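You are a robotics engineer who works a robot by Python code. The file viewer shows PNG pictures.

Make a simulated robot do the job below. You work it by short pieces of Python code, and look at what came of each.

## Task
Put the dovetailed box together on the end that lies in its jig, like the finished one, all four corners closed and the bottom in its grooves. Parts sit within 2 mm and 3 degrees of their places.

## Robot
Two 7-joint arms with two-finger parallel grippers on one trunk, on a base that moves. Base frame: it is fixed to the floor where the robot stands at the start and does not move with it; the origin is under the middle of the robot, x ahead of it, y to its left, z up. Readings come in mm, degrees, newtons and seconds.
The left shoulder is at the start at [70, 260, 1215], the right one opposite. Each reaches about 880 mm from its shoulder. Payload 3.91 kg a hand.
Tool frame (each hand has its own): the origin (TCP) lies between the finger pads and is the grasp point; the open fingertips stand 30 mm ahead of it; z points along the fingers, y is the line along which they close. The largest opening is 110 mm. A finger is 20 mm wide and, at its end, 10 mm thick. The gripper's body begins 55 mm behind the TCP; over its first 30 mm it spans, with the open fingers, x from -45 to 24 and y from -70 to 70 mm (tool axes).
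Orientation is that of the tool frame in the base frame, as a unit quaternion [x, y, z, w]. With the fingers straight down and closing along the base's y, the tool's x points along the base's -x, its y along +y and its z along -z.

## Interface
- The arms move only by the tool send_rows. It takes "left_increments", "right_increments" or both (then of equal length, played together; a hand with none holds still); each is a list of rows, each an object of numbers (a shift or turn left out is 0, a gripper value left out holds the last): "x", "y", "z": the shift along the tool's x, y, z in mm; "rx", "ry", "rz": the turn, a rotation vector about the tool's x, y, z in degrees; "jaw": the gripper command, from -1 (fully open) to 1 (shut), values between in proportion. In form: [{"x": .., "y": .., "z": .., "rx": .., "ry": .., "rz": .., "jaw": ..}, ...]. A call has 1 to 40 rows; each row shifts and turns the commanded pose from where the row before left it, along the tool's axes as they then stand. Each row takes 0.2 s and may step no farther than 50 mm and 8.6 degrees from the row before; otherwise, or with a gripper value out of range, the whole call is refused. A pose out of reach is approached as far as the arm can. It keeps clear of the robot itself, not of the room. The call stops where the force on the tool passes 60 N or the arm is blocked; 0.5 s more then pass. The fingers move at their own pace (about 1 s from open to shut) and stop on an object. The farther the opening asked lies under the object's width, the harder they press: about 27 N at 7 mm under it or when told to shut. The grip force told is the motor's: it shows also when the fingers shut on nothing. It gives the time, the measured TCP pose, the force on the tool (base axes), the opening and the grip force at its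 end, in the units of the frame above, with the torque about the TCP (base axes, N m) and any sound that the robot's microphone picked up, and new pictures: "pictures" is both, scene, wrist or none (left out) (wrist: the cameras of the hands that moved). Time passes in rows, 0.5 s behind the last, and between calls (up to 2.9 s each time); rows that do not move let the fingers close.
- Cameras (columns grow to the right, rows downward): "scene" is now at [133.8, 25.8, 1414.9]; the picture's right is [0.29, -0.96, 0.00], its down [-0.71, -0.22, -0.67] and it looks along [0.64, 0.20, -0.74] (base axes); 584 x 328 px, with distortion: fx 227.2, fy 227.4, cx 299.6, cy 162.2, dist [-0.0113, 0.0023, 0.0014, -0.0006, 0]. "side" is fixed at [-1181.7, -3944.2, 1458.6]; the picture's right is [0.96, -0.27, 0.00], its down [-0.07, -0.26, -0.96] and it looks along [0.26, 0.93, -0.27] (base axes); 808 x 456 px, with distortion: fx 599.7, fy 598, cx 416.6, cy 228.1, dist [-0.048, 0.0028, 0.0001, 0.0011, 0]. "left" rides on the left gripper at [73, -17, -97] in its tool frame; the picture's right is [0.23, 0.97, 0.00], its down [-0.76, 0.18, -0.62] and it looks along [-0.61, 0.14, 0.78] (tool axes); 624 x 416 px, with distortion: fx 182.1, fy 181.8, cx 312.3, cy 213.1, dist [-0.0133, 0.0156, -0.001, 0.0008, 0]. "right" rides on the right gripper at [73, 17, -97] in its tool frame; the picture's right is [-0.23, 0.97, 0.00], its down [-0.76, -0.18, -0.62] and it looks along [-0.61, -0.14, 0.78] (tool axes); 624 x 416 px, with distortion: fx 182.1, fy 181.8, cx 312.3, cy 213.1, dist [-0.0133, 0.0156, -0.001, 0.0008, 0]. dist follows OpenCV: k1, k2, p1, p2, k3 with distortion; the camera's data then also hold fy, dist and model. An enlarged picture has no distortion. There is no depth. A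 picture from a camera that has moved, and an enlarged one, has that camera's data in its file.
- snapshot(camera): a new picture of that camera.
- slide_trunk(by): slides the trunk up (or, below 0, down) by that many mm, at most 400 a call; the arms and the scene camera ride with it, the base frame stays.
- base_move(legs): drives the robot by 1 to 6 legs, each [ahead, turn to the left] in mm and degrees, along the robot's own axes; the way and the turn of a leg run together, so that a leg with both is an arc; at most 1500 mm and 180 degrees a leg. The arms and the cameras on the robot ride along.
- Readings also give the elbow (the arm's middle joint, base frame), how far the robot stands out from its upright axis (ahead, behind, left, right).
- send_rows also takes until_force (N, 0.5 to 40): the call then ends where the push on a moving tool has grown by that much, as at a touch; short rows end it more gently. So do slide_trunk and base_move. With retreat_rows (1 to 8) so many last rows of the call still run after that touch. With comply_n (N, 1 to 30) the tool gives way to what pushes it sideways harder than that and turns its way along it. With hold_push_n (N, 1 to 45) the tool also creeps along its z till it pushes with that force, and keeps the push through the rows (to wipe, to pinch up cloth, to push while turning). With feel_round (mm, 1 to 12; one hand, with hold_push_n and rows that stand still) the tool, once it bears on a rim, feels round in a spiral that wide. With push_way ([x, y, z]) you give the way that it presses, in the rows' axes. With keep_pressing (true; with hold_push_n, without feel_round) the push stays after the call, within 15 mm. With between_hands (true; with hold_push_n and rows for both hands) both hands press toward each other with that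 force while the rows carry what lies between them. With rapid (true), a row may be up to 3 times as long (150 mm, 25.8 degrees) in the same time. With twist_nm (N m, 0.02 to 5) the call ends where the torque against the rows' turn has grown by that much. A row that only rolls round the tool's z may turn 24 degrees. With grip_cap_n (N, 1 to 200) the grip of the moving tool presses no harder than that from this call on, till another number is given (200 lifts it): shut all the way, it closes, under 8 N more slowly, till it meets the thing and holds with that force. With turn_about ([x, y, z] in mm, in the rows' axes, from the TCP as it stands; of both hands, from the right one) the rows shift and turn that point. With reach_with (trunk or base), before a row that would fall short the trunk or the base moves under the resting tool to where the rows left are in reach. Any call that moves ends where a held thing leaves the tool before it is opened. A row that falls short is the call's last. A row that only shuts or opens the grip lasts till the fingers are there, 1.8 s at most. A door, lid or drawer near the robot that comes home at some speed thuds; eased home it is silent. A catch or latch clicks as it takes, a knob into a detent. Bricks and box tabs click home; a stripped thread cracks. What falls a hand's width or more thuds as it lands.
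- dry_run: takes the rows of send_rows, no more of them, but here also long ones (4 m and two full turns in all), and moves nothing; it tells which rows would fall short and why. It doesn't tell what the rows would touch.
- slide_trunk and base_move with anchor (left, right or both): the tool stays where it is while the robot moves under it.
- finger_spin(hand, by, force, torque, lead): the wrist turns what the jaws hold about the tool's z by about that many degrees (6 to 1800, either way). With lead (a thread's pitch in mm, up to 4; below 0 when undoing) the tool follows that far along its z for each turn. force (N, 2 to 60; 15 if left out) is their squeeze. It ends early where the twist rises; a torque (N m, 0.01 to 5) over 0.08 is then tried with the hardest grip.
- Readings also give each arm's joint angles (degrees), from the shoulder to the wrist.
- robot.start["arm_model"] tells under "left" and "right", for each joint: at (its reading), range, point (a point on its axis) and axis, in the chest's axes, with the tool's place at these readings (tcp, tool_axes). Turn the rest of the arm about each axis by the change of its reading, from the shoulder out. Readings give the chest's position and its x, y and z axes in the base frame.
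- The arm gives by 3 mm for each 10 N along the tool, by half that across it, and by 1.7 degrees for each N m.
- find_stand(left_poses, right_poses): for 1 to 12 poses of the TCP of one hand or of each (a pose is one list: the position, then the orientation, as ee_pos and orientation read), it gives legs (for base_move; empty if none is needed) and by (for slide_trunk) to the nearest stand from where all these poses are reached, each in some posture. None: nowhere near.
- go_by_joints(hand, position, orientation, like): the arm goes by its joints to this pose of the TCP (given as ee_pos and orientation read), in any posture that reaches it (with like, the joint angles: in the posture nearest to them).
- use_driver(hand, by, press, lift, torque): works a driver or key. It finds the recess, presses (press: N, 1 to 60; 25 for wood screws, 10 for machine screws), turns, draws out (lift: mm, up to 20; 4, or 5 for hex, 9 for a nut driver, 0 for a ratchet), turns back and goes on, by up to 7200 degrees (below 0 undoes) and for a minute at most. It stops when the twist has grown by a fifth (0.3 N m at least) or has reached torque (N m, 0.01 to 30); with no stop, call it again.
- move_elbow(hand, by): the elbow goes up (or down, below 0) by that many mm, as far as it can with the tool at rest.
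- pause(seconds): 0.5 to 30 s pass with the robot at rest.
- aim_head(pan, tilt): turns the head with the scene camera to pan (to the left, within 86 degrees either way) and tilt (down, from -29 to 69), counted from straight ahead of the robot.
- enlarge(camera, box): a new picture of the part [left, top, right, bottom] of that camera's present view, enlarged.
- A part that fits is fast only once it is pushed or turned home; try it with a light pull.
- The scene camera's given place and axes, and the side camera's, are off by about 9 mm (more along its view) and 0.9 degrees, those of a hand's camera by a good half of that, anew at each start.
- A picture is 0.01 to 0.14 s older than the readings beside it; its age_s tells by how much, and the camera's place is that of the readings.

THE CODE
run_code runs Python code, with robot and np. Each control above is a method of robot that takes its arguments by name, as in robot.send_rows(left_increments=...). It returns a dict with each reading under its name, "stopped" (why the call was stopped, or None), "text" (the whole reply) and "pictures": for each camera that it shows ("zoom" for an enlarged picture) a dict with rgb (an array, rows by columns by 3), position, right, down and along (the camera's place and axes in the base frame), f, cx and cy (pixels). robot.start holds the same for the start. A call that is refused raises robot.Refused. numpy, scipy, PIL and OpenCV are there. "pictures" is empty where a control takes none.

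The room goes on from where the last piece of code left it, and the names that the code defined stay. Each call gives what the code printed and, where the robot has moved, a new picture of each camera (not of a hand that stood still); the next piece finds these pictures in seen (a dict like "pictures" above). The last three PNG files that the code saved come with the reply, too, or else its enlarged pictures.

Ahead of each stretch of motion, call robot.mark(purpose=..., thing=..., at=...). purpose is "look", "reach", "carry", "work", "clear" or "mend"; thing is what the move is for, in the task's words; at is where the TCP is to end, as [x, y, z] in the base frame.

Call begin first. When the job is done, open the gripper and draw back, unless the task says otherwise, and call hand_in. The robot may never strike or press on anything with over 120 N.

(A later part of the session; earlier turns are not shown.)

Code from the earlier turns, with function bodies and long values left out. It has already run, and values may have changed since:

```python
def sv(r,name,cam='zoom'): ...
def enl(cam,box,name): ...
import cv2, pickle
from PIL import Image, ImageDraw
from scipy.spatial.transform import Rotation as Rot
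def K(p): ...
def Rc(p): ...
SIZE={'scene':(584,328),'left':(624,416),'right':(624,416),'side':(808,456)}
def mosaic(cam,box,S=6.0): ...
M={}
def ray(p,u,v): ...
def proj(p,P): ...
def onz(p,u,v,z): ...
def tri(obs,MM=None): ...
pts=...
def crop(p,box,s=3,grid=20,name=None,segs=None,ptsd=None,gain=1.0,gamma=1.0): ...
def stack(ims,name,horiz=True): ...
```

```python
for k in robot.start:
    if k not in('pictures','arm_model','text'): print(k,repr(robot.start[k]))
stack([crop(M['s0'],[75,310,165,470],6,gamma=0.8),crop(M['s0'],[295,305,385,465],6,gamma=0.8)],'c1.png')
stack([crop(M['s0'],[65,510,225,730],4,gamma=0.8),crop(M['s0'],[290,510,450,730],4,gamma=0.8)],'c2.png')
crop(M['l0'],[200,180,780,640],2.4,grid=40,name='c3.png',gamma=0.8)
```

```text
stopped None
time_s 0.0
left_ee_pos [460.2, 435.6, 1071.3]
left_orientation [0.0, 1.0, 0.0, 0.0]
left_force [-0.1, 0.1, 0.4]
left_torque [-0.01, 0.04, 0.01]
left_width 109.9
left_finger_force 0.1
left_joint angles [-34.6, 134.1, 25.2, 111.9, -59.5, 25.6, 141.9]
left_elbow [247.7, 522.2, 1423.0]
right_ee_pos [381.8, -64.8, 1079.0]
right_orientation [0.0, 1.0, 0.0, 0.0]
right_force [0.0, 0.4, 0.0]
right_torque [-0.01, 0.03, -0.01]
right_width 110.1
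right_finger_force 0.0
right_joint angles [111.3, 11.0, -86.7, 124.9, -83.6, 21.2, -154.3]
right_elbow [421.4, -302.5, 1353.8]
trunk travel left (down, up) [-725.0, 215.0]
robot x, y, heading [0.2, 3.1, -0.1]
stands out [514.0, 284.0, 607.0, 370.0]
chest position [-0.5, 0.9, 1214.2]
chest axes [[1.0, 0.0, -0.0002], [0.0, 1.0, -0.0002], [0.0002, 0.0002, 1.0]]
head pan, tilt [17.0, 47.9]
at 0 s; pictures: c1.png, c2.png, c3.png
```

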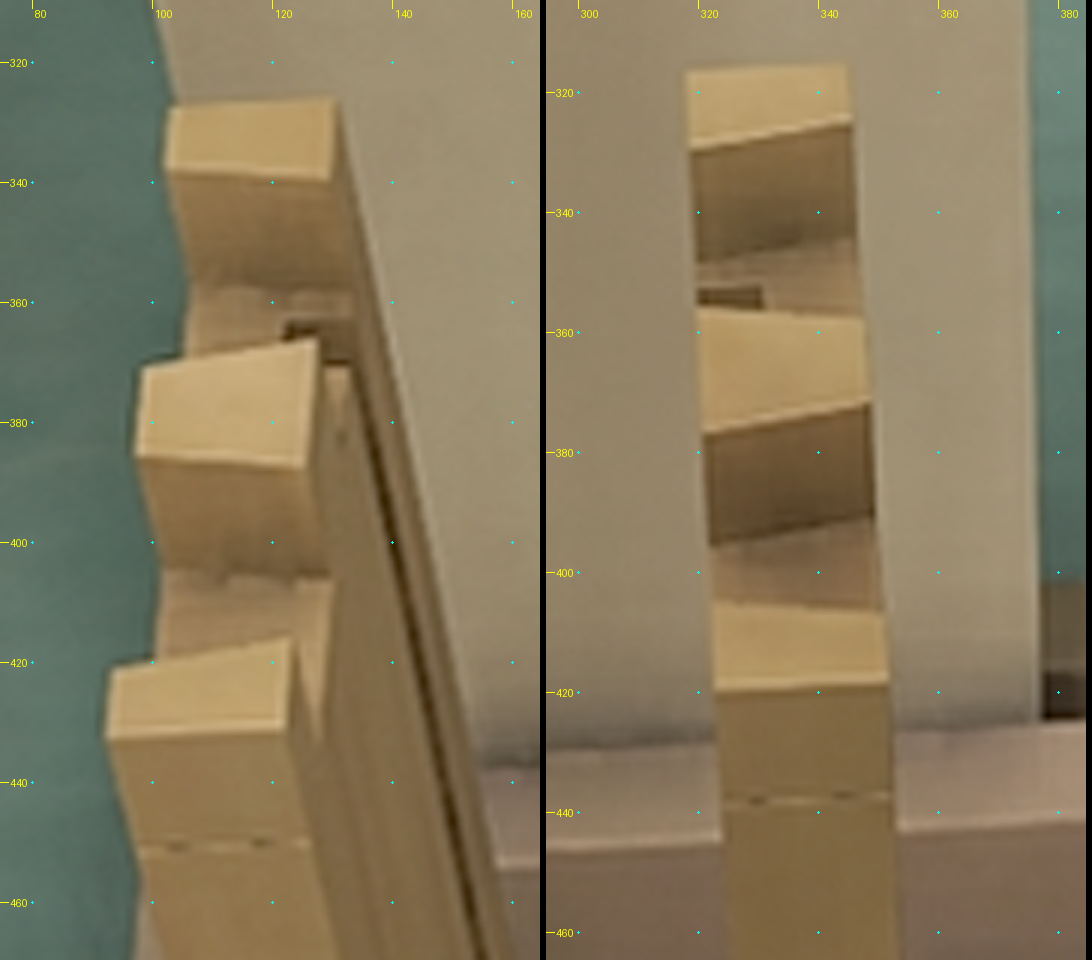

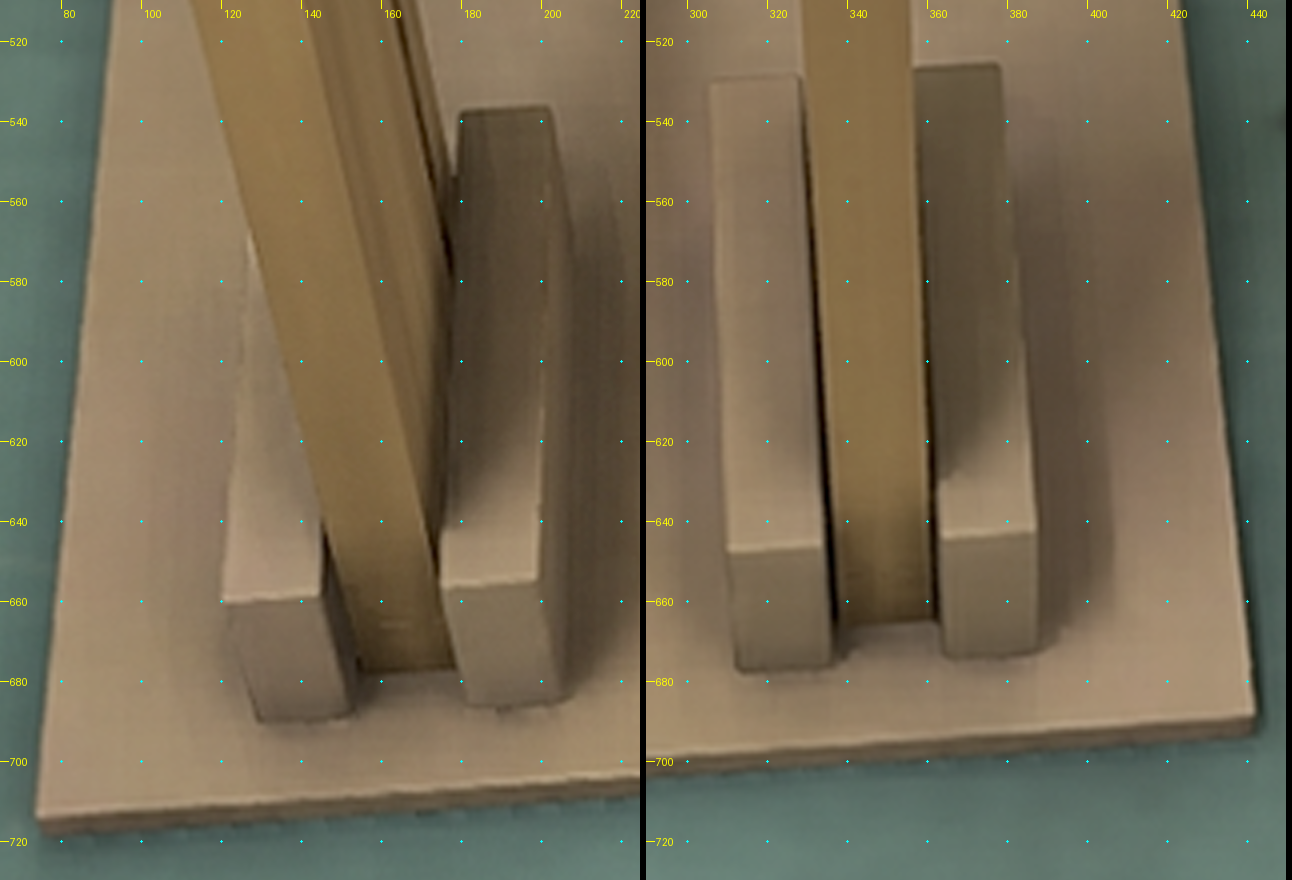

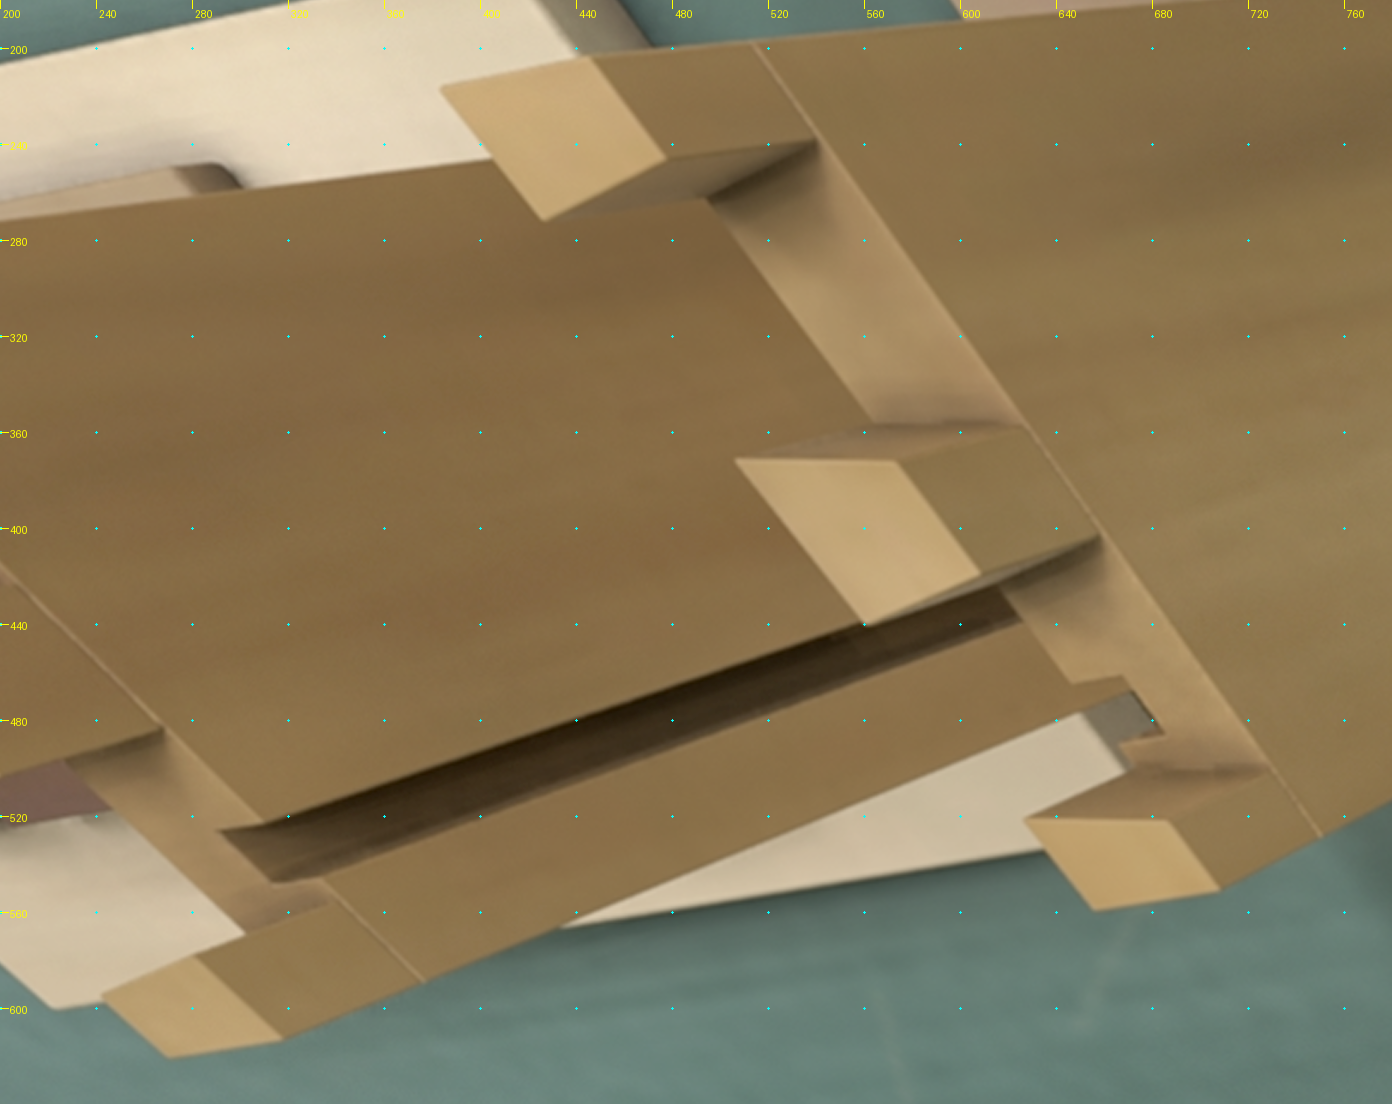

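```python
from scipy.optimize import least_squares
P=dict(W=60,T=12,Te=12,L=190,E=150,hi=9,ho=7,mi=13,mo=9,Hi=9,Ho=7,Mi=13,Mo=9,Ts=12,g0=10,g1=15,gd=5,Bw=135,Bl=176,Bt=4,zt=795,
 rk_hx=70,rk_hy=90,rk_t=4,jg_hx=60,jg_hy=105,jg_t=10)
def setpose(n,x,y,z,yaw,rx=0,ry=0):
    for k,v in zip(('x','y','z','yaw','rx','ry'),(x,y,z,yaw,rx,ry)): P[n+'_'+k]=v
setpose('SL',465,257,799,22);setpose('SR',500,170,799,22);setpose('E1',560,-5,805,20);setpose('E2',760,320,795,110);setpose('B',580,255,799,22)
setpose('rk',510,222,795,22);setpose('jg',560,-5,795,20)
for c in('scene','left','right'):
    for k in('tx','ty','tz','rx','ry','rz','f'): P[c+'_'+k]=0.
def rotv(v):
    v=np.radians(np.asarray(v,float)); a=np.linalg.norm(v)
    if a<1e-12: return np.eye(3)
    k=v/a; Kx=np.array([[0,-k[2],k[1]],[k[2],0,-k[0]],[-k[1],k[0],0]]); return np.eye(3)+np.sin(a)*Kx+(1-np.cos(a))*Kx@Kx
def pose(P,n):
    R=rotv([0,0,P[n+'_yaw']])@rotv([P[n+'_rx'],P[n+'_ry'],0]); return R,np.array([P[n+'_x'],P[n+'_y'],P[n+'_z']],float)
def Wd(P,n,X):
    R,t=pose(P,n); return np.asarray(X,float)@R.T+t
def cam(P,key):
    p=M[key]; c=p['cam']
    if '_R' not in p: p['_R']=Rc(p)
    R0=p['_R']; R=rotv([P[c+'_rx'],P[c+'_ry'],P[c+'_rz']])@R0
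    t=np.asarray(p['position'],float)+R0.T@np.array([P[c+'_tx'],P[c+'_ty'],P[c+'_tz']])
    g=p.get('grp')
    if g and g+'_dx' in P:
        dR=rotv([P[g+'_ax'],P[g+'_ay'],P[g+'_az']]); piv=np.asarray(p.get('pivot',t),float)
        t=piv+dR@(t-piv)+np.array([P[g+'_dx'],P[g+'_dy'],P[g+'_dz']]); R=R@dR.T
    return R,t,p['f']*(1+P[c+'_f']/100),p['cx'],p['cy']
def pj(C,X):
    R,t,f,cx,cy=C; q=(np.atleast_2d(X)-t)@R.T; return np.c_[cx+f*q[:,0]/q[:,2],cy+f*q[:,1]/q[:,2]]
def endpt(P,name,s,top=1):
    W,E,T=P['W'],P['E'],P['Ts']
    d={'ns':(-W/2,E/2-T),'nr':(-W/2+P['Hi'],E/2-T),'nt':(-W/2+P['Ho'],E/2),'mnt':(-P['Mo']/2,E/2),'mnr':(-P['Mi']/2,E/2-T),
       'mfr':(P['Mi']/2,E/2-T),'mft':(P['Mo']/2,E/2),'ft':(W/2-P['Ho'],E/2),'fr':(W/2-P['Hi'],E/2-T),'fs':(W/2,E/2-T),
       'gn':(W/2-P['g1'],E/2-T+P['gd']),'gf':(W/2-P['g0'],E/2-T+P['gd'])}[name]
    return [d[0],s*d[1],top*P['Te']]
def sidept(P,name,face,sg,z):
    # face +1 outer, -1 inner
    W=P['W']; h=P['ho'] if face>0 else P['hi']; m=P['mo'] if face>0 else P['mi']
    x={'n0':-W/2,'n1':-W/2+h,'m0':-m/2,'m1':m/2,'f1':W/2-h,'f0':W/2}[name]
    zz={'top':P['L'],'sh':P['L']-P['Te'],'lsh':P['Te'],'bot':0}[z]
    return [x,sg*face*P['T']/2,zz]
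OBS=[] # (pic, func(P)->X, uv, sigma)
def addE(pic,obj,s,d,top=1,sig=0.7):
    for n,uv in d.items(): OBS.append((pic,(lambda P,n=n:Wd(P,obj,endpt(P,n,s,top))),uv,sig,obj+n))
def addS(pic,obj,face,z,d,sig=0.7):
    sg=1 if obj.startswith('SL') else -1
    for n,uv in d.items(): OBS.append((pic,(lambda P,n=n:Wd(P,obj,sidept(P,n,face,sg,z))),uv,sig,obj+n+z))
addE('s0','E1',1,dict(fs=(612.5,525.5),fr=(615,538.5),ft=(592.5,537),mft=(597.5,565),mfr=(620,561.5),mnr=(624.5,581),mnt=(602,580.5),nt=(607.5,610),nr=(630,605.5),ns=(633.5,619.5),gf=(606.5,541),gn=(608,548.5)))
addE('s0','E1',1,dict(ns=(630.5,631)),0); addE('s0','E1',-1,dict(ns=(873.5,615.5)),0)
addE('s0','E1',-1,dict(ns=(878.5,603),nr=(875,589.5),nt=(897,590.5)))
addE('r0j','E1',1,dict(ns=(473,195),nr=(480.5,209),nt=(509,189),mnt=(528,225),mnr=(497.5,237),mfr=(510,258),mft=(537.5,238.5),ft=(555,272),fr=(526,284.5),fs=(532,298.5),gn=(530,267.5),gf=(534.5,275)))
addE('r0j','E1',1,dict(ns=(463,179.5)),0); addE('r0j','E1',-1,dict(ns=(185,333)),0)
addE('r0j','E1',-1,dict(ns=(186.5,350.5),nr=(195,363),nt=(171,372),mnt=(193,399),mnr=(215,385),mfr=(230,403),mft=(205.5,412),ft=(228,437),fr=(251,424),fs=(259,434.5),gn=(232,420),gf=(237,425.5)))
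# E2 yaw 110: local +x = robot left, local +y = toward robot
addE('l0e','E2',1,dict(nt=(109,127.5),mnt=(148.5,126),mft=(168,125),ft=(208.5,124),nr=(120.5,147),mnr=(152.5,145.5),mfr=(180,145),fr=(212,143.5),ns=(104,148),fs=(230.5,143.5)))
addE('l0e','E2',1,dict(nt=(118,111),mnt=(157.5,109.5),mft=(177,108.5),ft=(216.5,107.5),fs=(238,127)),0)
addE('s0','E2',-1,dict(ft=(292.5,107.5),mft=(316.5,108),mnt=(330,108.5),nt=(355,109),fr=(293,117.5),mfr=(314,118),mnr=(330.5,118),nr=(352,118.5),fs=(281.5,117.5),ns=(363,119)))
addS('s0','SL',1,'top',dict(f0=(103,327.5),f1=(102,338),m1=(98.5,371),m0=(97,385.5),n1=(93.5,421),n0=(92.3,433)))
addS('s0','SL',-1,'top',dict(f0=(130.7,326),f1=(129.7,339.7),m1=(127.7,366),m0=(125.5,387.7),n1=(123.3,415.7),n0=(122,431.3)))
addS('s0','SR',-1,'top',dict(f0=(317.7,316.5),f1=(318.5,330),m1=(319.7,355.7),m0=(320.8,377.3),n1=(322.3,405),n0=(322.8,419.7)))
addS('s0','SR',1,'top',dict(f0=(345,315.2),f1=(345.7,325.2),m1=(347.7,357.7),m0=(348.8,371.7),n1=(351.2,407),n0=(351.8,418.3)))
addS('s0','SL',1,'bot',dict(n0=(155,678))); addS('s0','SR',-1,'bot',dict(n0=(337.5,666))); addS('s0','SR',1,'bot',dict(n0=(360.7,664.5)))
addS('l0','SL',-1,'top',dict(n0=(383.5,216.3),n1=(426.5,271.5),m0=(506,371),m1=(560.7,440),f1=(626.5,520.5),f0=(656,559)))
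addS('l0','SL',1,'top',dict(n0=(446.5,204),n1=(477.5,246),m0=(573,372),m1=(608,418.7),f1=(686,521.7),f0=(708.3,550)))
addS('l0','SL',1,'sh',dict(n0=(513.5,197.5),n1=(541,238),m0=(627,357.5),m1=(659,403),f0=(751,528)))
addS('l0','SR',-1,'top',dict(f0=(317.5,612.5),f1=(281,578))); addS('l0','SR',1,'top',dict(f0=(270,620),f1=(242.5,594.5)))
addS('l0','SR',-1,'sh',dict(f0=(377,589),m1=(268,483.5)))
addS('r0','SR',1,'top',dict(n0=(1072,516),n1=(1078,534),m0=(1078,573),m1=(1080,589),f0=(1083,636)),1.5); addS('r0','SR',-1,'top',dict(n0=(1123,502),m1=(1124,579),f0=(1123,622)),1.5)
addS('r0','SL',-1,'top',dict(f0=(1457,505)),1.5)
def addP(obj,fn,d,sig=1.5):
    for pic,uv in d.items(): OBS.append((pic,(lambda P:Wd(P,obj,fn(P))),uv,sig,obj))
addP('rk',lambda P:[-P['rk_hx'],P['rk_hy'],P['rk_t']],dict(s0=(73.7,714),r0=(1093,80),l0=(1107,64)))
addP('rk',lambda P:[-P['rk_hx'],-P['rk_hy'],P['rk_t']],dict(s0=(442,688),r0=(665,325),l0=(592,171)))
addP('rk',lambda P:[-P['rk_hx'],-P['rk_hy'],0],dict(s0=(441.5,693.5)))
addP('rk',lambda P:[P['rk_hx'],-P['rk_hy'],P['rk_t']],dict(s0=(414,415)))
addP('rk',lambda P:[P['rk_hx'],P['rk_hy'],P['rk_t']],dict(l0=(1298,600)))
addP('jg',lambda P:[-P['jg_hx'],P['jg_hy'],P['jg_t']],dict(s0=(546,696),r0=(568,372),l0=(412,163)))
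addP('jg',lambda P:[-P['jg_hx'],P['jg_hy'],0],dict(s0=(547,705),l0=(443,161)))
addP('jg',lambda P:[P['jg_hx'],P['jg_hy'],P['jg_t']],dict(s0=(515,499)))
addP('jg',lambda P:[-P['jg_hx'],-P['jg_hy'],P['jg_t']],dict(r0=(235,564)))
addP('jg',lambda P:[P['jg_hx'],-P['jg_hy'],P['jg_t']],dict(r0=(338,672),l0=(222,600)))
addP('B',lambda P:[-P['Bt']/2,P['Bw']/2,P['Bl']],dict(s0=(86,238),r0=(1455,589)))
addP('B',lambda P:[-P['Bt']/2,-P['Bw']/2,P['Bl']],dict(s0=(373.5,224),l0=(559,850)))
addP('B',lambda P:[P['Bt']/2,-P['Bw']/2,P['Bl']],dict(s0=(373,218.5),l0=(568,861)))
def camprior(P):
    r=[]
    for c,s in(('scene',1),('left',.55),('right',.55)):
        r+=[P[c+'_tx']/(5*s),P[c+'_ty']/(5*s),P[c+'_tz']/(8*s)]+[P[c+'_r'+k]/(.6*s) for k in 'xyz']+[P[c+'_f']/0.4]
    return r
def struct0(P):
    r=[(P['rk_z']-P['zt'])/.02,(P['jg_z']-P['zt'])/.02,(P['E2_z']-P['zt'])/.2,(P['E1_z']-P['zt']-P['jg_t'])/.1]
    for o in('SL','SR','B'): r.append((P[o+'_z']-P['zt']-P['rk_t'])/.1)
    for o in('rk','jg','E1','E2'): r+=[P[o+'_rx']/.02,P[o+'_ry']/.02]
    r+=[P['SL_rx']/.1,P['SL_ry']/.05,P['SR_rx']/.1,P['SR_ry']/.05,P['B_rx']/.05,P['B_ry']/1.]
    return r
def solve(P,free,resf,loss='soft_l1',fs=1.5,cov=True):
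    def f(x):
        Q=dict(P);Q.update(zip(free,x)); return np.asarray(resf(Q),float)
    s=least_squares(f,[P[k] for k in free],loss=loss,f_scale=fs,x_scale='jac',max_nfev=40)
    P.update(zip(free,[float(v) for v in s.x]))
    sd=np.sqrt(np.diag(np.linalg.pinv(s.jac.T@s.jac))); return s,dict(zip(free,sd))
def ptres(P,OBS=OBS):
    Cs={}; r=[]
    for pic,fn,uv,sig,_ in OBS:
        if pic not in Cs: Cs[pic]=cam(P,pic)
        r.append((pj(Cs[pic],fn(P))[0]-uv)/sig)
    return np.concatenate(r)
s,sd=solve(P,list(P),lambda Q:np.r_[ptres(Q),camprior(Q),struct0(Q)])
print(' '.join(f'{k}={P[k]:.2f}({sd[k]:.2f})' for k in P))
r=ptres(P).reshape(-1,2); print(np.sqrt((r**2).mean()))
for o,e in zip(OBS,r):
    if np.abs(e).max()>2: print(o[0],o[4],o[2],e*o[3])
```

```text
W=57.70(0.50) T=11.60(0.12) Te=11.62(0.13) L=190.55(1.70) E=150.39(1.36) hi=7.66(0.09) ho=5.79(0.08) mi=11.77(0.15) mo=7.90(0.12) Hi=7.84(0.16) Ho=6.39(0.14) Mi=12.08(0.28) Mo=8.99(0.25) Ts=11.81(0.15) g0=9.93(0.27) g1=14.26(0.28) gd=4.83(0.16) Bw=134.09(1.44) Bl=175.21(1.60) Bt=3.52(0.55) zt=800.68(4.64) rk_hx=89.72(0.84) rk_hy=90.21(0.80) rk_t=4.63(0.69) jg_hx=59.54(0.66) jg_hy=110.20(1.06) jg_t=10.99(0.64) SL_x=468.86(2.84) SL_y=252.56(2.10) SL_z=805.36(4.53) SL_yaw=22.00(0.26) SL_rx=0.04(0.08) SL_ry=-0.02(0.05) SR_x=502.83(2.99) SR_y=168.48(2.05) SR_z=805.27(4.54) SR_yaw=22.08(0.29) SR_rx=0.05(0.08) SR_ry=-0.01(0.05) E1_x=584.48(3.61) E1_y=-21.12(2.80) E1_z=811.68(4.56) E1_yaw=22.01(0.24) E1_rx=-0.00(0.02) E1_ry=0.00(0.02) E2_x=824.37(5.27) E2_y=302.32(2.93) E2_z=800.65(4.64) E2_yaw=106.08(0.32) E2_rx=-0.00(0.02) E2_ry=0.00(0.02) B_x=584.06(4.49) B_y=249.12(2.57) B_z=805.31(4.54) B_yaw=22.20(0.50) B_rx=-0.01(0.05) B_ry=-0.15(1.00) rk_x=527.18(3.17) rk_y=226.68(2.14) rk_z=800.68(4.64) rk_yaw=21.94(0.26)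 rk_rx=0.00(0.02) rk_ry=-0.00(0.02) jg_x=583.76(3.63) jg_y=-21.00(2.83) jg_z=800.68(4.64) jg_yaw=22.07(0.30) jg_rx=-0.00(0.02) jg_ry=-0.00(0.02) scene_tx=2.63(2.40) scene_ty=-6.11(2.13) scene_tz=12.70(4.43) scene_rx=-0.33(0.06) scene_ry=-0.35(0.17) scene_rz=0.60(0.18) scene_f=-0.05(0.35) left_tx=0.62(2.69) left_ty=0.35(2.20) left_tz=-1.09(3.28) left_rx=-0.41(0.08) left_ry=0.16(0.17) left_rz=0.37(0.19) left_f=-0.23(0.27) right_tx=-0.80(2.66) right_ty=-1.92(2.19) right_tz=-1.14(3.13) right_rx=-0.25(0.11) right_ry=0.07(0.18) right_rz=-0.19(0.19) right_f=0.02(0.28)
0.6963421945124697
r0j E1ns (473, 195) [-1.42 -0.82]
r0j E1mft (537.5, 238.5) [-0.25  2.33]
r0j E1fr (251, 424) [-1.66 -0.3 ]
r0 SRn0top (1072, 516) [4.11 4.31]
at 0 s; pictures: none, as the robot has not moved
```

```python
AM=robot.start['arm_model']
ST=dict(robot.start)
def fk(h,q,chest=None):
    m=AM[h]; R=np.eye(3); t=np.zeros(3); pts=[];axs=[]
    for i in range(7):
        p=R@np.array(m['point'][i])+t; a=np.array(m['axis'][i]);a=R@(a/np.linalg.norm(a))
        pts.append(p);axs.append(a)
        Ri=rotv(a*(q[i]-m['at'][i])); t=Ri@(t-p)+p; R=Ri@R
    c=np.array(ST['chest position'] if chest is None else chest)
    return R@np.array(m['tool_axes']).T,R@np.array(m['tcp'])+t+c,np.array(pts)+c,np.array(axs)
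def down(yaw): return rotv([0,0,yaw])@np.diag([-1.,1,-1])
def ik(h,pos,Rt,q0,chest=None,w=0.02):
    rg=np.array(AM[h]['range'])
    def f(q):
        R,t,_,_=fk(h,q,chest); return np.r_[t-pos,3*np.degrees(Rot.from_matrix(R@Rt.T).as_rotvec()),w*(q-q0)]
    s=least_squares(f,np.clip(q0,rg[:,0]+1.01,rg[:,1]-1.01),bounds=(rg[:,0]+1,rg[:,1]-1),max_nfev=60)
    return s.x,np.linalg.norm(s.fun[:6])
def cur(h): return Rot.from_quat(ST[h+'_orientation']).as_matrix(),np.array(ST[h+'_ee_pos'],float)
def row(R0,p0,R1,p1,jaw=None):
    d=R0.T@(np.asarray(p1,float)-p0); rv=np.degrees(Rot.from_matrix(R0.T@R1).as_rotvec())
    o=dict(zip(('x','y','z','rx','ry','rz'),[float(v) for v in np.r_[d,rv]]))
    if jaw is not None:o['jaw']=float(jaw)
    return o
def dry(h,way):
    R,p=cur(h); rows=[]
    for pos,Rt in way:
        if np.isscalar(Rt): Rt=down(Rt)
        rows.append(row(R,p,Rt,pos)); R,p=Rt,np.array(pos,float)
    r=robot.dry_run(**{h+'_increments':rows}); print(h,[(list(np.round(a)),b if np.isscalar(b) else '') for a,b in way][-1],'->',r['text']); return r
def trace(h,way,chest=None,q=None):
    q=np.array(ST[h+'_joint angles'] if q is None else q); R,p,_,_=fk(h,q,chest)
    for pos,Rt in way:
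        lab=Rt if np.isscalar(Rt) else ''
        if np.isscalar(Rt): Rt=down(Rt)
        rv=np.degrees(Rot.from_matrix(Rt@R.T).as_rotvec())
        for a in np.linspace(0,1,7)[1:]:
            q,e=ik(h,p+(np.array(pos)-p)*a,rotv(rv*a)@R,q,chest)
        R,p=Rt,np.array(pos,float); print(h,np.round(pos),lab,np.round(q),'err',round(e,1),'elbow',np.round(fk(h,q,chest)[2][3]))
    return q
SRj=Wd(P,'E1',[0,-(P['E']-P['T'])/2,0]); SLj=Wd(P,'E1',[0,(P['E']-P['T'])/2,0]); print(SRj,SLj)
wr=[([503,168,1050],22),([503,168,968],22),([503,168,1010],22),([610,-85,1010],22),([610,-85,975],22)]
trace('right',wr); dry('right',wr)
wl=[([469,253,1050],22),([469,253,968],22),([469,253,1010],22),([559,43,1010],22),([559,43,975],22)]
trace('left',wl); dry('left',wl);
```

```text
[610.49 -85.46 811.68] [558.48  43.22 811.68]
right [ 503  168 1050] 22 [ 127.  -22. -131.   78.  -26.   40. -171.] err 37.7 elbow [ 354.  -96. 1405.]
right [503 168 968] 22 [ 118.  -22. -133.   80.  -27.   29. -171.] err 46.6 elbow [ 382.  -97. 1355.]
right [ 503  168 1010] 22 [ 123.  -22. -132.   79.  -26.   34. -171.] err 41.7 elbow [ 368.  -96. 1382.]
right [ 610  -85 1010] 22 [ 126.   -6. -146.   93.  -30.   24. -171.] err 81.9 elbow [ 386. -204. 1416.]
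right [610 -85 975] 22 [ 122.   -6. -146.   92.  -31.   20. -171.] err 83.1 elbow [ 399. -199. 1392.]
right ([np.int64(610), np.int64(-85), np.int64(975)], 22) -> right hand would fall short: row 1, 2, 3, 4, 5 (row 1: the arm would meet the robot's body; short by 87.0 mm and 8.0 degrees; another posture of the arm reaches the last pose; with reach_with the robot looks for a place from which the rows are in reach)
left [ 469  253 1050] 22 [-65. 144.  71. 107. -82.  25. 171.] err 41.6 elbow [ 365.  462. 1342.]
left [469 253 968] 22 [-65. 144.  53. 110. -60.  18. 171.] err 48.6 elbow [ 368.  463. 1333.]
left [ 469  253 1010] 22 [-65. 144.  63. 109. -72.  22. 171.] err 45.6 elbow [ 366.  464. 1337.]
left [ 559   43 1010] 22 [-65. 146.  60. 111. -37.  10. 171.] err 146.2 elbow [ 374.  450. 1339.]
left [559  43 975] 22 [-65. 146.  54. 113. -31.   6. 171.] err 153.2 elbow [ 374.  452. 1336.]
left ([np.int64(559), np.int64(43), np.int64(975)], 22) -> left hand would fall short: row 1, 2, 3, 4, 5 (row 1: joint 5, 7 at its end (1 is at the shoulder); short by 70.0 mm and 9.0 degrees; another posture of the arm reaches the last pose; with reach_with the robot looks for a place from which the rows are in reach)
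at 0 s; pictures: scene, side
```

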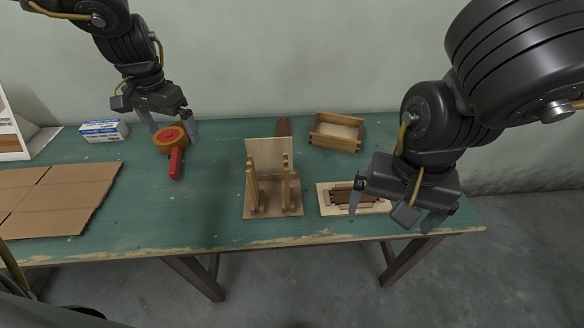

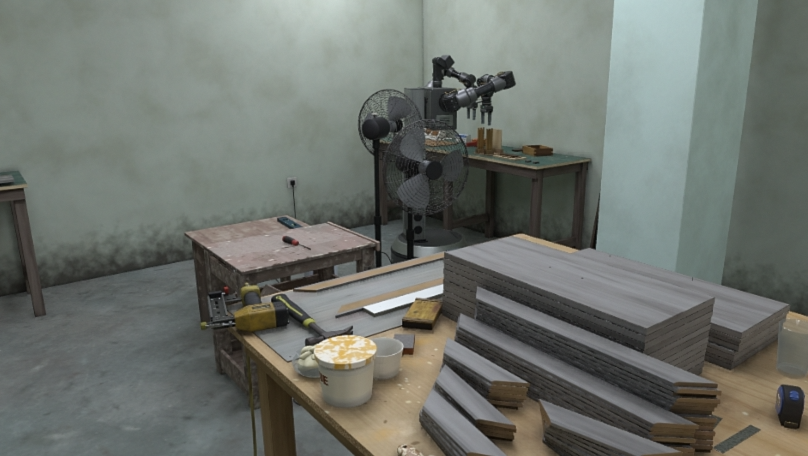

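```python
import time
def fkj(h,q,chest=None):
    R,t,pts,axs=fk(h,q,chest); J=np.r_[np.cross(axs,t-pts).T*np.pi/180,3*axs.T]; return R,t,J,pts
def ik2(h,pos,Rt,q0,chest=None,it=60,mg=2,center=0.0):
    rg=np.array(AM[h]['range']); lo,hi=rg[:,0]+mg,rg[:,1]-mg; q=np.clip(np.array(q0,float),lo,hi)
    for i in range(it):
        R,t,J,pts=fkj(h,q,chest); e=np.r_[pos-t,3*np.degrees(Rot.from_matrix(Rt@R.T).as_rotvec())]
        if np.linalg.norm(e)<0.2 and (center==0 or i>15): break
        Jm=J.copy()
        for _ in range(3):
            Ji=Jm.T@np.linalg.inv(Jm@Jm.T+0.05*np.eye(6)); dq=Ji@e
            if center:
                u=(q-rg.mean(1))/((rg[:,1]-rg[:,0])/2); g=-center*u**7*(np.abs(Jm).sum(0)>0); dq+=g-Ji@(Jm@g)
            bad=((q<=lo+1e-6)&(dq<0))|((q>=hi-1e-6)&(dq>0))
            if not bad.any(): break
            Jm[:,bad]=0
        m=np.abs(dq).max(); q=np.clip(q+dq*min(1,20/max(m,1e-9)),lo,hi)
    R,t,J,pts=fkj(h,q,chest); e=np.r_[pos-t,3*np.degrees(Rot.from_matrix(Rt@R.T).as_rotvec())]
    return q,np.linalg.norm(e),pts
rng=np.random.default_rng(0)
def sols(h,pos,Rt,chest=None,n=25):
    rg=np.array(AM[h]['range']); out=[]
    for i in range(n):
        q,e,pts=ik2(h,np.array(pos,float),Rt,rng.uniform(rg[:,0],rg[:,1]),chest,center=15)
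        if e<2 and not any(np.abs(q-o[0]).max()<30 for o in out): out.append((q,pts[3]))
    return out
t0=time.time()
for h in('left','right'):
  for pos in([503,168,968],[610,-85,975]):
    for yaw in(22,-158,-68,112):
        print(h,pos,yaw)
        for q,el in sols(h,pos,down(yaw),n=14): print('    ',np.round(q),np.round(el),'margin',round(np.min(np.minimum(q-np.array(AM[h]['range'])[:,0],np.array(AM[h]['range'])[:,1]-q))))
print(time.time()-t0)
```

```text
left [503, 168, 968] 22
     [ 112.   20. -122.  108.  -61.   13. -163.] [ 414.  364. 1336.] margin 9
left [503, 168, 968] -158
     [ 112.   20. -122.  108.  -61.   13.   17.] [ 413.  364. 1337.] margin 23
left [503, 168, 968] -68
     [ 112.   20. -122.  107.  -61.   13.  107.] [ 414.  365. 1335.] margin 23
left [503, 168, 968] 112
     [ 114.   19. -125.  108.  -58.   14.  -72.] [ 412.  358. 1347.] margin 22
left [610, -85, 975] 22
left [610, -85, 975] -158
left [610, -85, 975] -68
left [610, -85, 975] 112
right [503, 168, 968] 22
right [503, 168, 968] -158
right [503, 168, 968] -68
right [503, 168, 968] 112
right [610, -85, 975] 22
     [ 102.    3. -111.   66.  -76.   19.  131.] [ 443. -253. 1281.] margin 8
right [610, -85, 975] -158
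     [ 107.    2. -124.   71.  -64.   27.  -42.] [ 436. -244. 1311.] margin 20
right [610, -85, 975] -68
     [ 107.    2. -122.   70.  -65.   26. -133.] [ 437. -245. 1308.] margin 19
right [610, -85, 975] 112
     [ 103.    3. -113.   67.  -74.   20.   42.] [ 442. -252. 1286.] margin 10
16.79049062728882
at 0 s; pictures: none, as the robot has not moved
```

```python
M['sfull']=mosaic('scene',[0,0,584,328],S=2.5)
crop(M['sfull'],[0,0,1460,820],1,grid=100,name='c1.png',gamma=0.75)
M['side0']=mosaic('side',[360,40,620,290],S=4.5)
crop(M['side0'],[0,0,1170,1125],1,grid=100,name='c2.png',gamma=0.75)
M['rfull']=mosaic('right',[0,0,624,416],S=2.2)
crop(M['rfull'],[0,0,1372,915],1,grid=100,name='c3.png',gamma=0.75)
```

```text
at 0 s; pictures: c1.png, c2.png, c3.png
```

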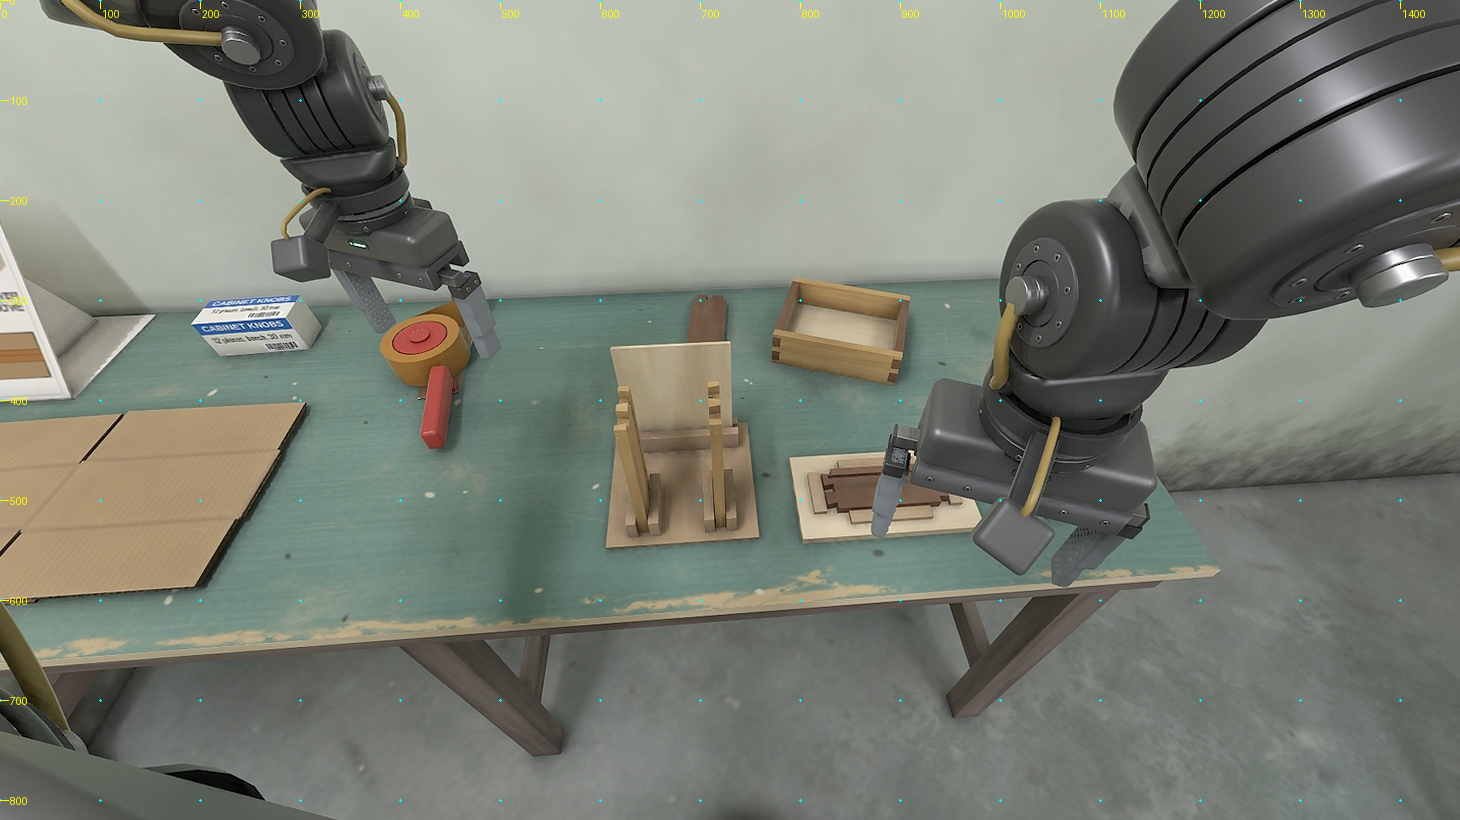

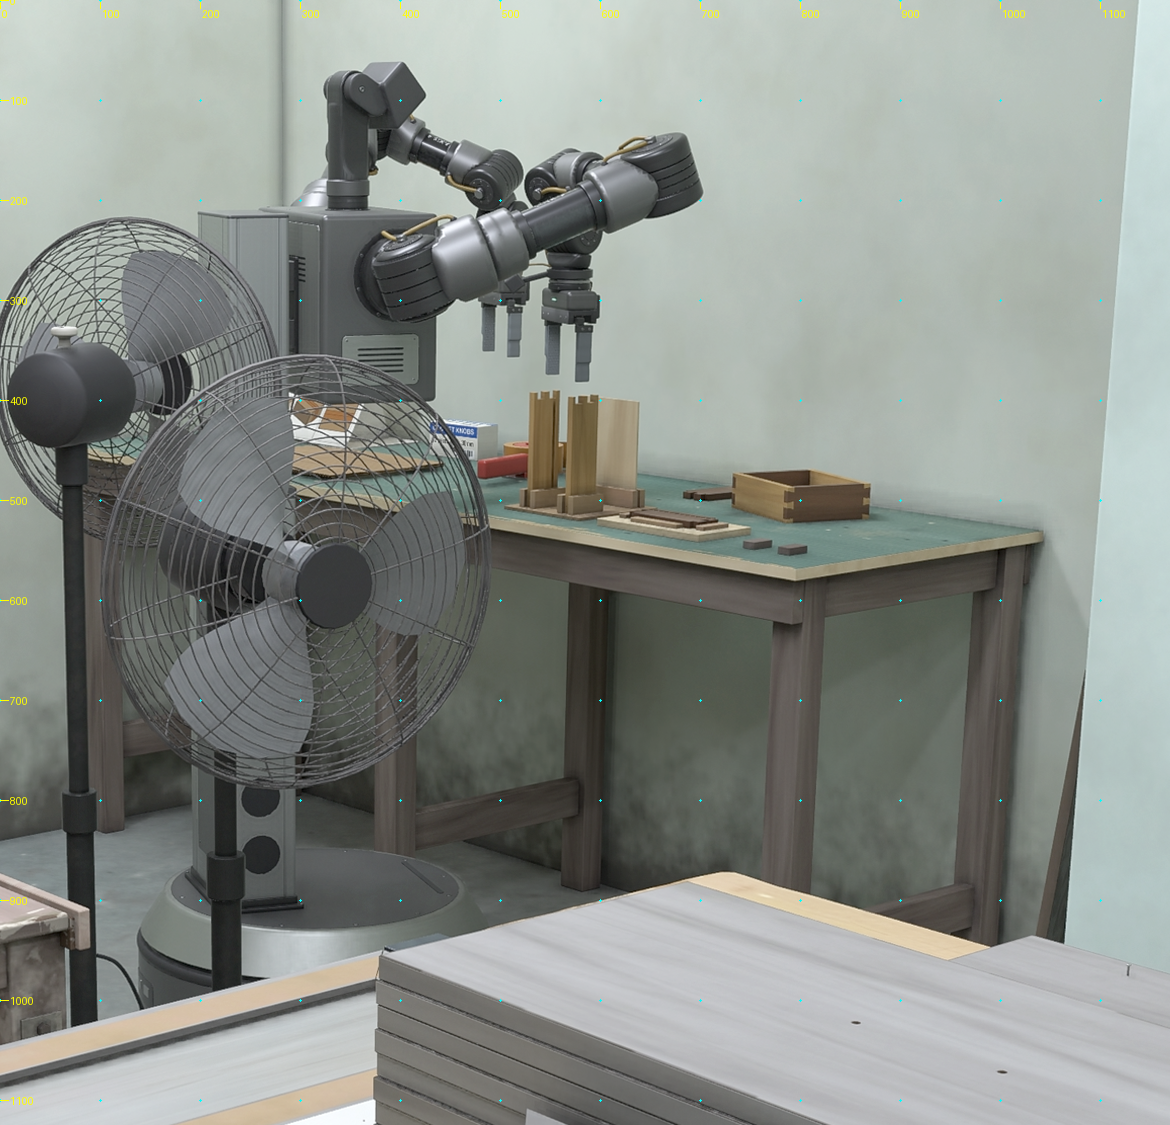

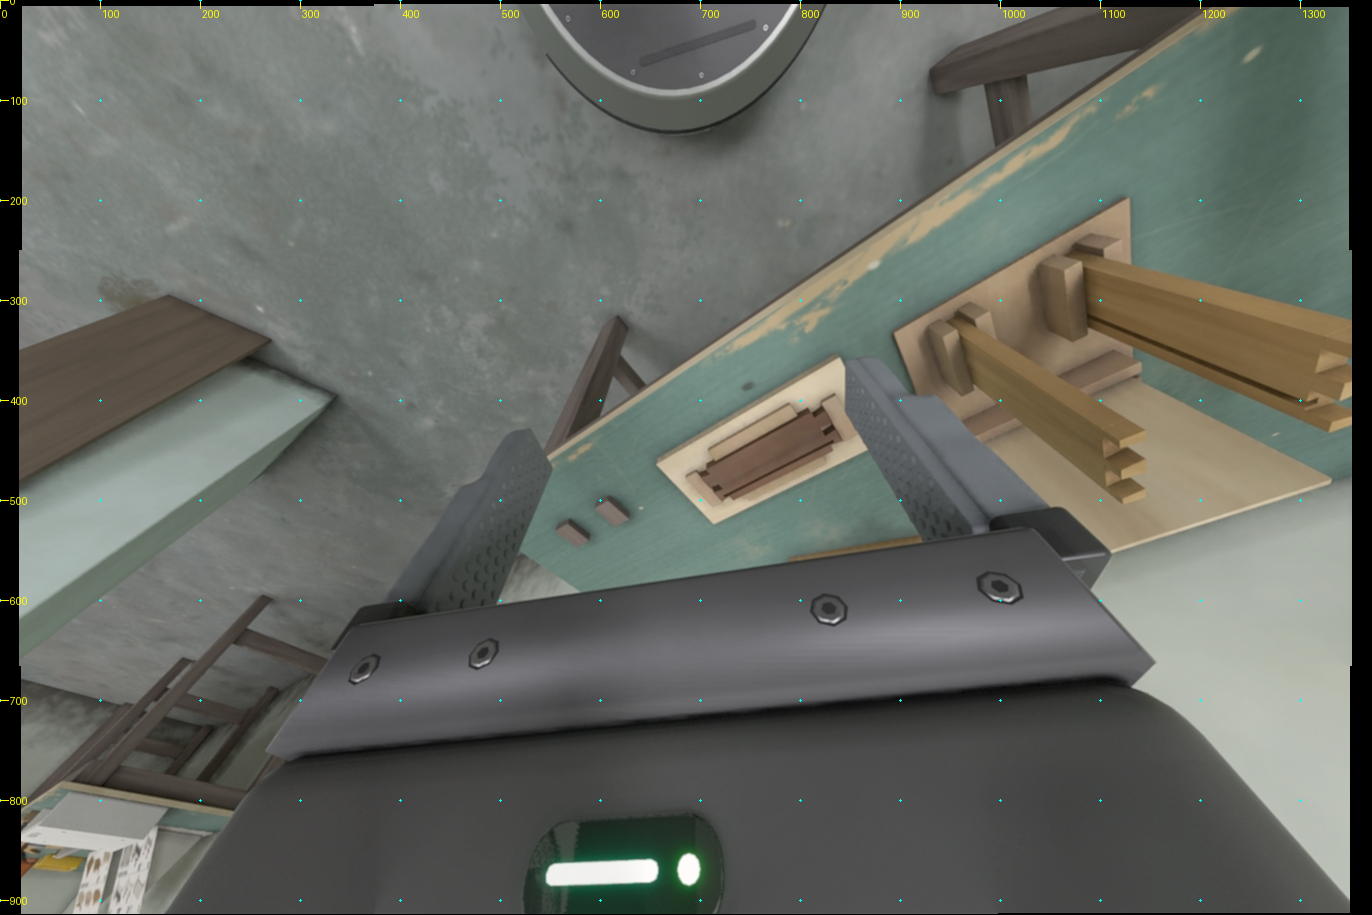

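```python
def bp(key,u,v,z):
    R,t,f,cx,cy=cam(P,key); d=R.T@np.array([(u-cx)/f,(v-cy)/f,1]); return t+d*(z-t[2])/d[2]
Rj=rotv([0,0,22])
for n,(u,v,z) in dict(edgeL=(100,657,800),edgeM=(650,617,800),corner=(1220,569,800),leg1a=(532,756,0),leg1b=(562,753,0),leg1c=(562,727,0),leg2a=(952,717,0),leg2b=(979,715,0),leg2c=(946,695,0),wall1=(550,295,800),wall2=(950,281,800),sign=(70,398,800),sign2=(155,315,800)).items():
    X=bp('sfull',u,v,z); print(n,X,(Rj.T@X)[:2])
for n,(u,v,z) in dict(base=(672,132,200),base2=(672,132,100),leg=(930,75,0),leg2=(937,95,0)).items():
    X=bp('rfull',u,v,z); print(n,X,(Rj.T@X)[:2],np.hypot(*X[:2]))
RP=[([503,168,968],-158),([610,-85,975],-158),([469,253,968],-158),([558,43,975],-158),([584,249,955],-68),([601,-14,1175],-68),([824,302,832],-164),([584,-21,1020],-68)]
def ql(yaw): return list(Rot.from_matrix(down(yaw)).as_quat())
for h in('right','left'):
    r=robot.find_stand(**{h+'_poses':[[float(a) for a in list(p)+ql(y)] for p,y in RP]}); print(h,r['text'] if r else r)
```

```text
edgeL [145.25 713.79 800.  ] [402.06 607.4 ]
edgeM [351.82 195.38 800.  ] [399.39  49.36]
corner [ 602.51 -412.85  800.  ] [ 403.98 -608.49]
leg1a [268.   534.17   0.  ] [448.59 394.87]
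leg1b [292.06 475.85   0.  ] [449.05 331.8 ]
leg1c [336.42 501.16   0.  ] [499.66 338.64]
leg2a [ 615.11 -322.87    0.  ] [ 449.37 -529.78]
leg2b [ 637.53 -380.92    0.  ] [ 448.41 -592.  ]
leg2c [ 657.93 -306.66    0.  ] [ 495.14 -530.8 ]
wall1 [825.   595.75 800.  ] [988.1  243.32]
wall2 [1088.37  -73.99  800.  ] [ 981.4  -476.31]
sign [ 394.73 1123.34  800.  ] [786.8  893.68]
sign2 [ 572.82 1190.11  800.  ] [976.93 888.87]
base [269.84 -66.55 200.  ] [ 225.26 -162.79] 277.9280230313634
base2 [266.18 -68.47 100.  ] [ 221.15 -163.2 ] 274.84326137153784
leg [298.63 481.53   0.  ] [457.26 334.6 ] 566.6083653108627
leg2 [334.84 500.39   0.  ] [497.91 338.52] 602.0865795334928
right legs: [[0.0, 71.6], [237.2, 0.0], [0.0, -41.6]]
by: -200.0
left legs: [[0.0, -26.6], [167.7, 0.0], [0.0, 26.6]]
by: -200.0
at 0 s; pictures: scene, side
```

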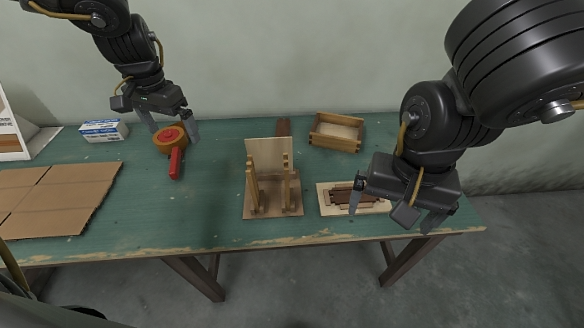

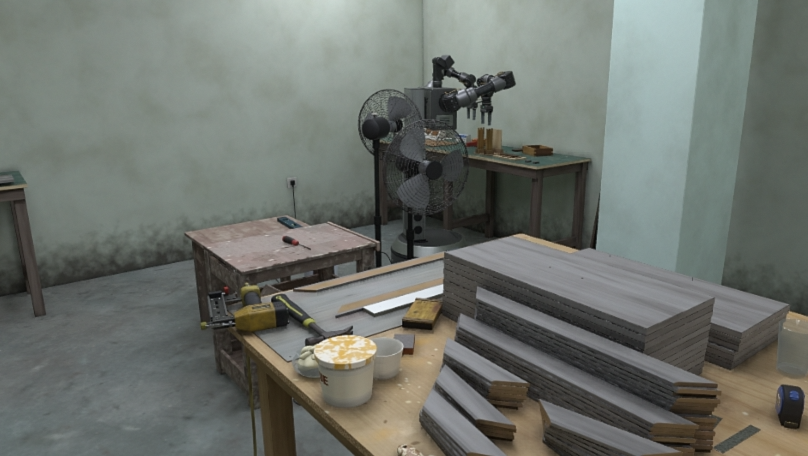

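```python
def T2W(X,Y,z=0): return Rj@np.array([X,Y,z],float)
def evalstand(h,X,Y,phi,dz,poses,q0=None,verbose=True):
    c=T2W(X,Y,0); Rb=rotv([0,0,22+phi]); q=np.array([107,2,-124,71,-64,27,-42.]) if q0 is None else q0; out=[]
    rg=np.array(AM[h]['range'])
    for pos,yaw in poses:
        p=Rb.T@(np.array(pos,float)-c); Rt=Rb.T@(down(yaw) if np.isscalar(yaw) else yaw)
        best=None
        for qq in (q,np.r_[107,2,-124,71,-64,27,120],np.r_[107,2,-124,71,-64,27,-120],np.r_[90,40,-70,110,-60,40,0]):
            q1,e,pts=ik2(h,p,Rt,qq,[0,0,1214+dz],center=15,it=40)
            if best is None or e<best[1]: best=(q1,e,pts)
            if e<1: break
        q1,e,pts=best; mg=np.min(np.minimum(q1-rg[:,0],rg[:,1]-q1)); out.append((round(e),round(mg)))
        if verbose: print('  ',pos,yaw,np.round(q1),'err',round(e,1),'mg',round(mg),'elbow',np.round(pts[3]))
    return out
RP=[([503,168,968],-158),([610,-85,975],-158),([469,253,968],-158),([558,43,975],-158),([584,249,955],-68),([584,249,955],112),([601,-14,1175],-68),([601,-14,1175],112),([824,302,832],16),([584,-21,1020],-68),([584,-21,1020],112)]
for X,Y,phi in[(150,150,10),(150,150,20),(140,110,20),(130,120,30),(170,150,15)]:
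    for dz in(0,-100,-160):
        print((X,Y,phi,dz),evalstand('right',X,Y,phi,dz,RP,verbose=False))
```

```text
(150, 150, 10, 0) [(10, 2), (38, 2), (0, 5), (9, 2), (0, 17), (0, 15), (30, 2), (30, 2), (1, 17), (4, 2), (4, 2)]
(150, 150, 10, -100) [(11, 2), (97, 2), (0, 5), (9, 2), (0, 16), (0, 15), (75, 2), (75, 2), (0, 9), (22, 2), (23, 2)]
(150, 150, 10, -160) [(3, 2), (90, 2), (0, 8), (0, 2), (0, 15), (0, 14), (107, 2), (107, 2), (0, 7), (38, 2), (38, 2)]
(150, 150, 20, 0) [(40, 2), (0, 10), (18, 2), (32, 2), (0, 13), (0, 13), (102, 2), (102, 2), (0, 13), (83, 2), (5, 2)]
(150, 150, 20, -100) [(43, 2), (173, 2), (19, 2), (44, 2), (0, 12), (0, 11), (147, 2), (147, 2), (0, 9), (101, 2), (0, 2)]
(150, 150, 20, -160) [(31, 2), (167, 2), (9, 2), (43, 2), (0, 11), (0, 10), (183, 2), (183, 2), (0, 7), (107, 2), (107, 2)]
(140, 110, 20, 0) [(27, 2), (0, 6), (1, 2), (32, 2), (0, 15), (0, 14), (67, 2), (67, 2), (0, 13), (49, 2), (13, 2)]
(140, 110, 20, -100) [(29, 2), (119, 2), (1, 2), (33, 2), (0, 14), (0, 13), (116, 2), (116, 2), (0, 9), (61, 2), (61, 2)]
(140, 110, 20, -160) [(18, 2), (126, 2), (0, 4), (22, 2), (0, 13), (0, 12), (152, 2), (152, 2), (0, 7), (72, 2), (72, 2)]
(130, 120, 30, 0) [(51, 2), (0, 8), (28, 2), (34, 2), (0, 10), (0, 10), (146, 2), (0, 8), (0, 14), (126, 2), (13, 2)]
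(130, 120, 30, -100) [(55, 2), (0, 8), (29, 2), (96, 2), (0, 8), (0, 8), (180, 2), (180, 2), (0, 8), (147, 2), (5, 2)]
(130, 120, 30, -160) [(43, 2), (0, 6), (18, 2), (85, 2), (0, 7), (0, 7), (213, 2), (88, 2), (0, 6), (149, 2), (0, 5)]
(170, 150, 15, 0) [(38, 2), (0, 8), (13, 2), (34, 2), (0, 14), (0, 14), (71, 2), (71, 2), (0, 13), (53, 2), (10, 2)]
(170, 150, 15, -100) [(40, 2), (123, 2), (15, 2), (35, 2), (0, 13), (0, 13), (120, 2), (120, 2), (0, 9), (66, 2), (66, 2)]
(170, 150, 15, -160) [(29, 2), (131, 2), (5, 2), (26, 2), (0, 14), (0, 13), (155, 2), (155, 2), (0, 8), (77, 2), (77, 2)]
at 0 s; pictures: none, as the robot has not moved
```

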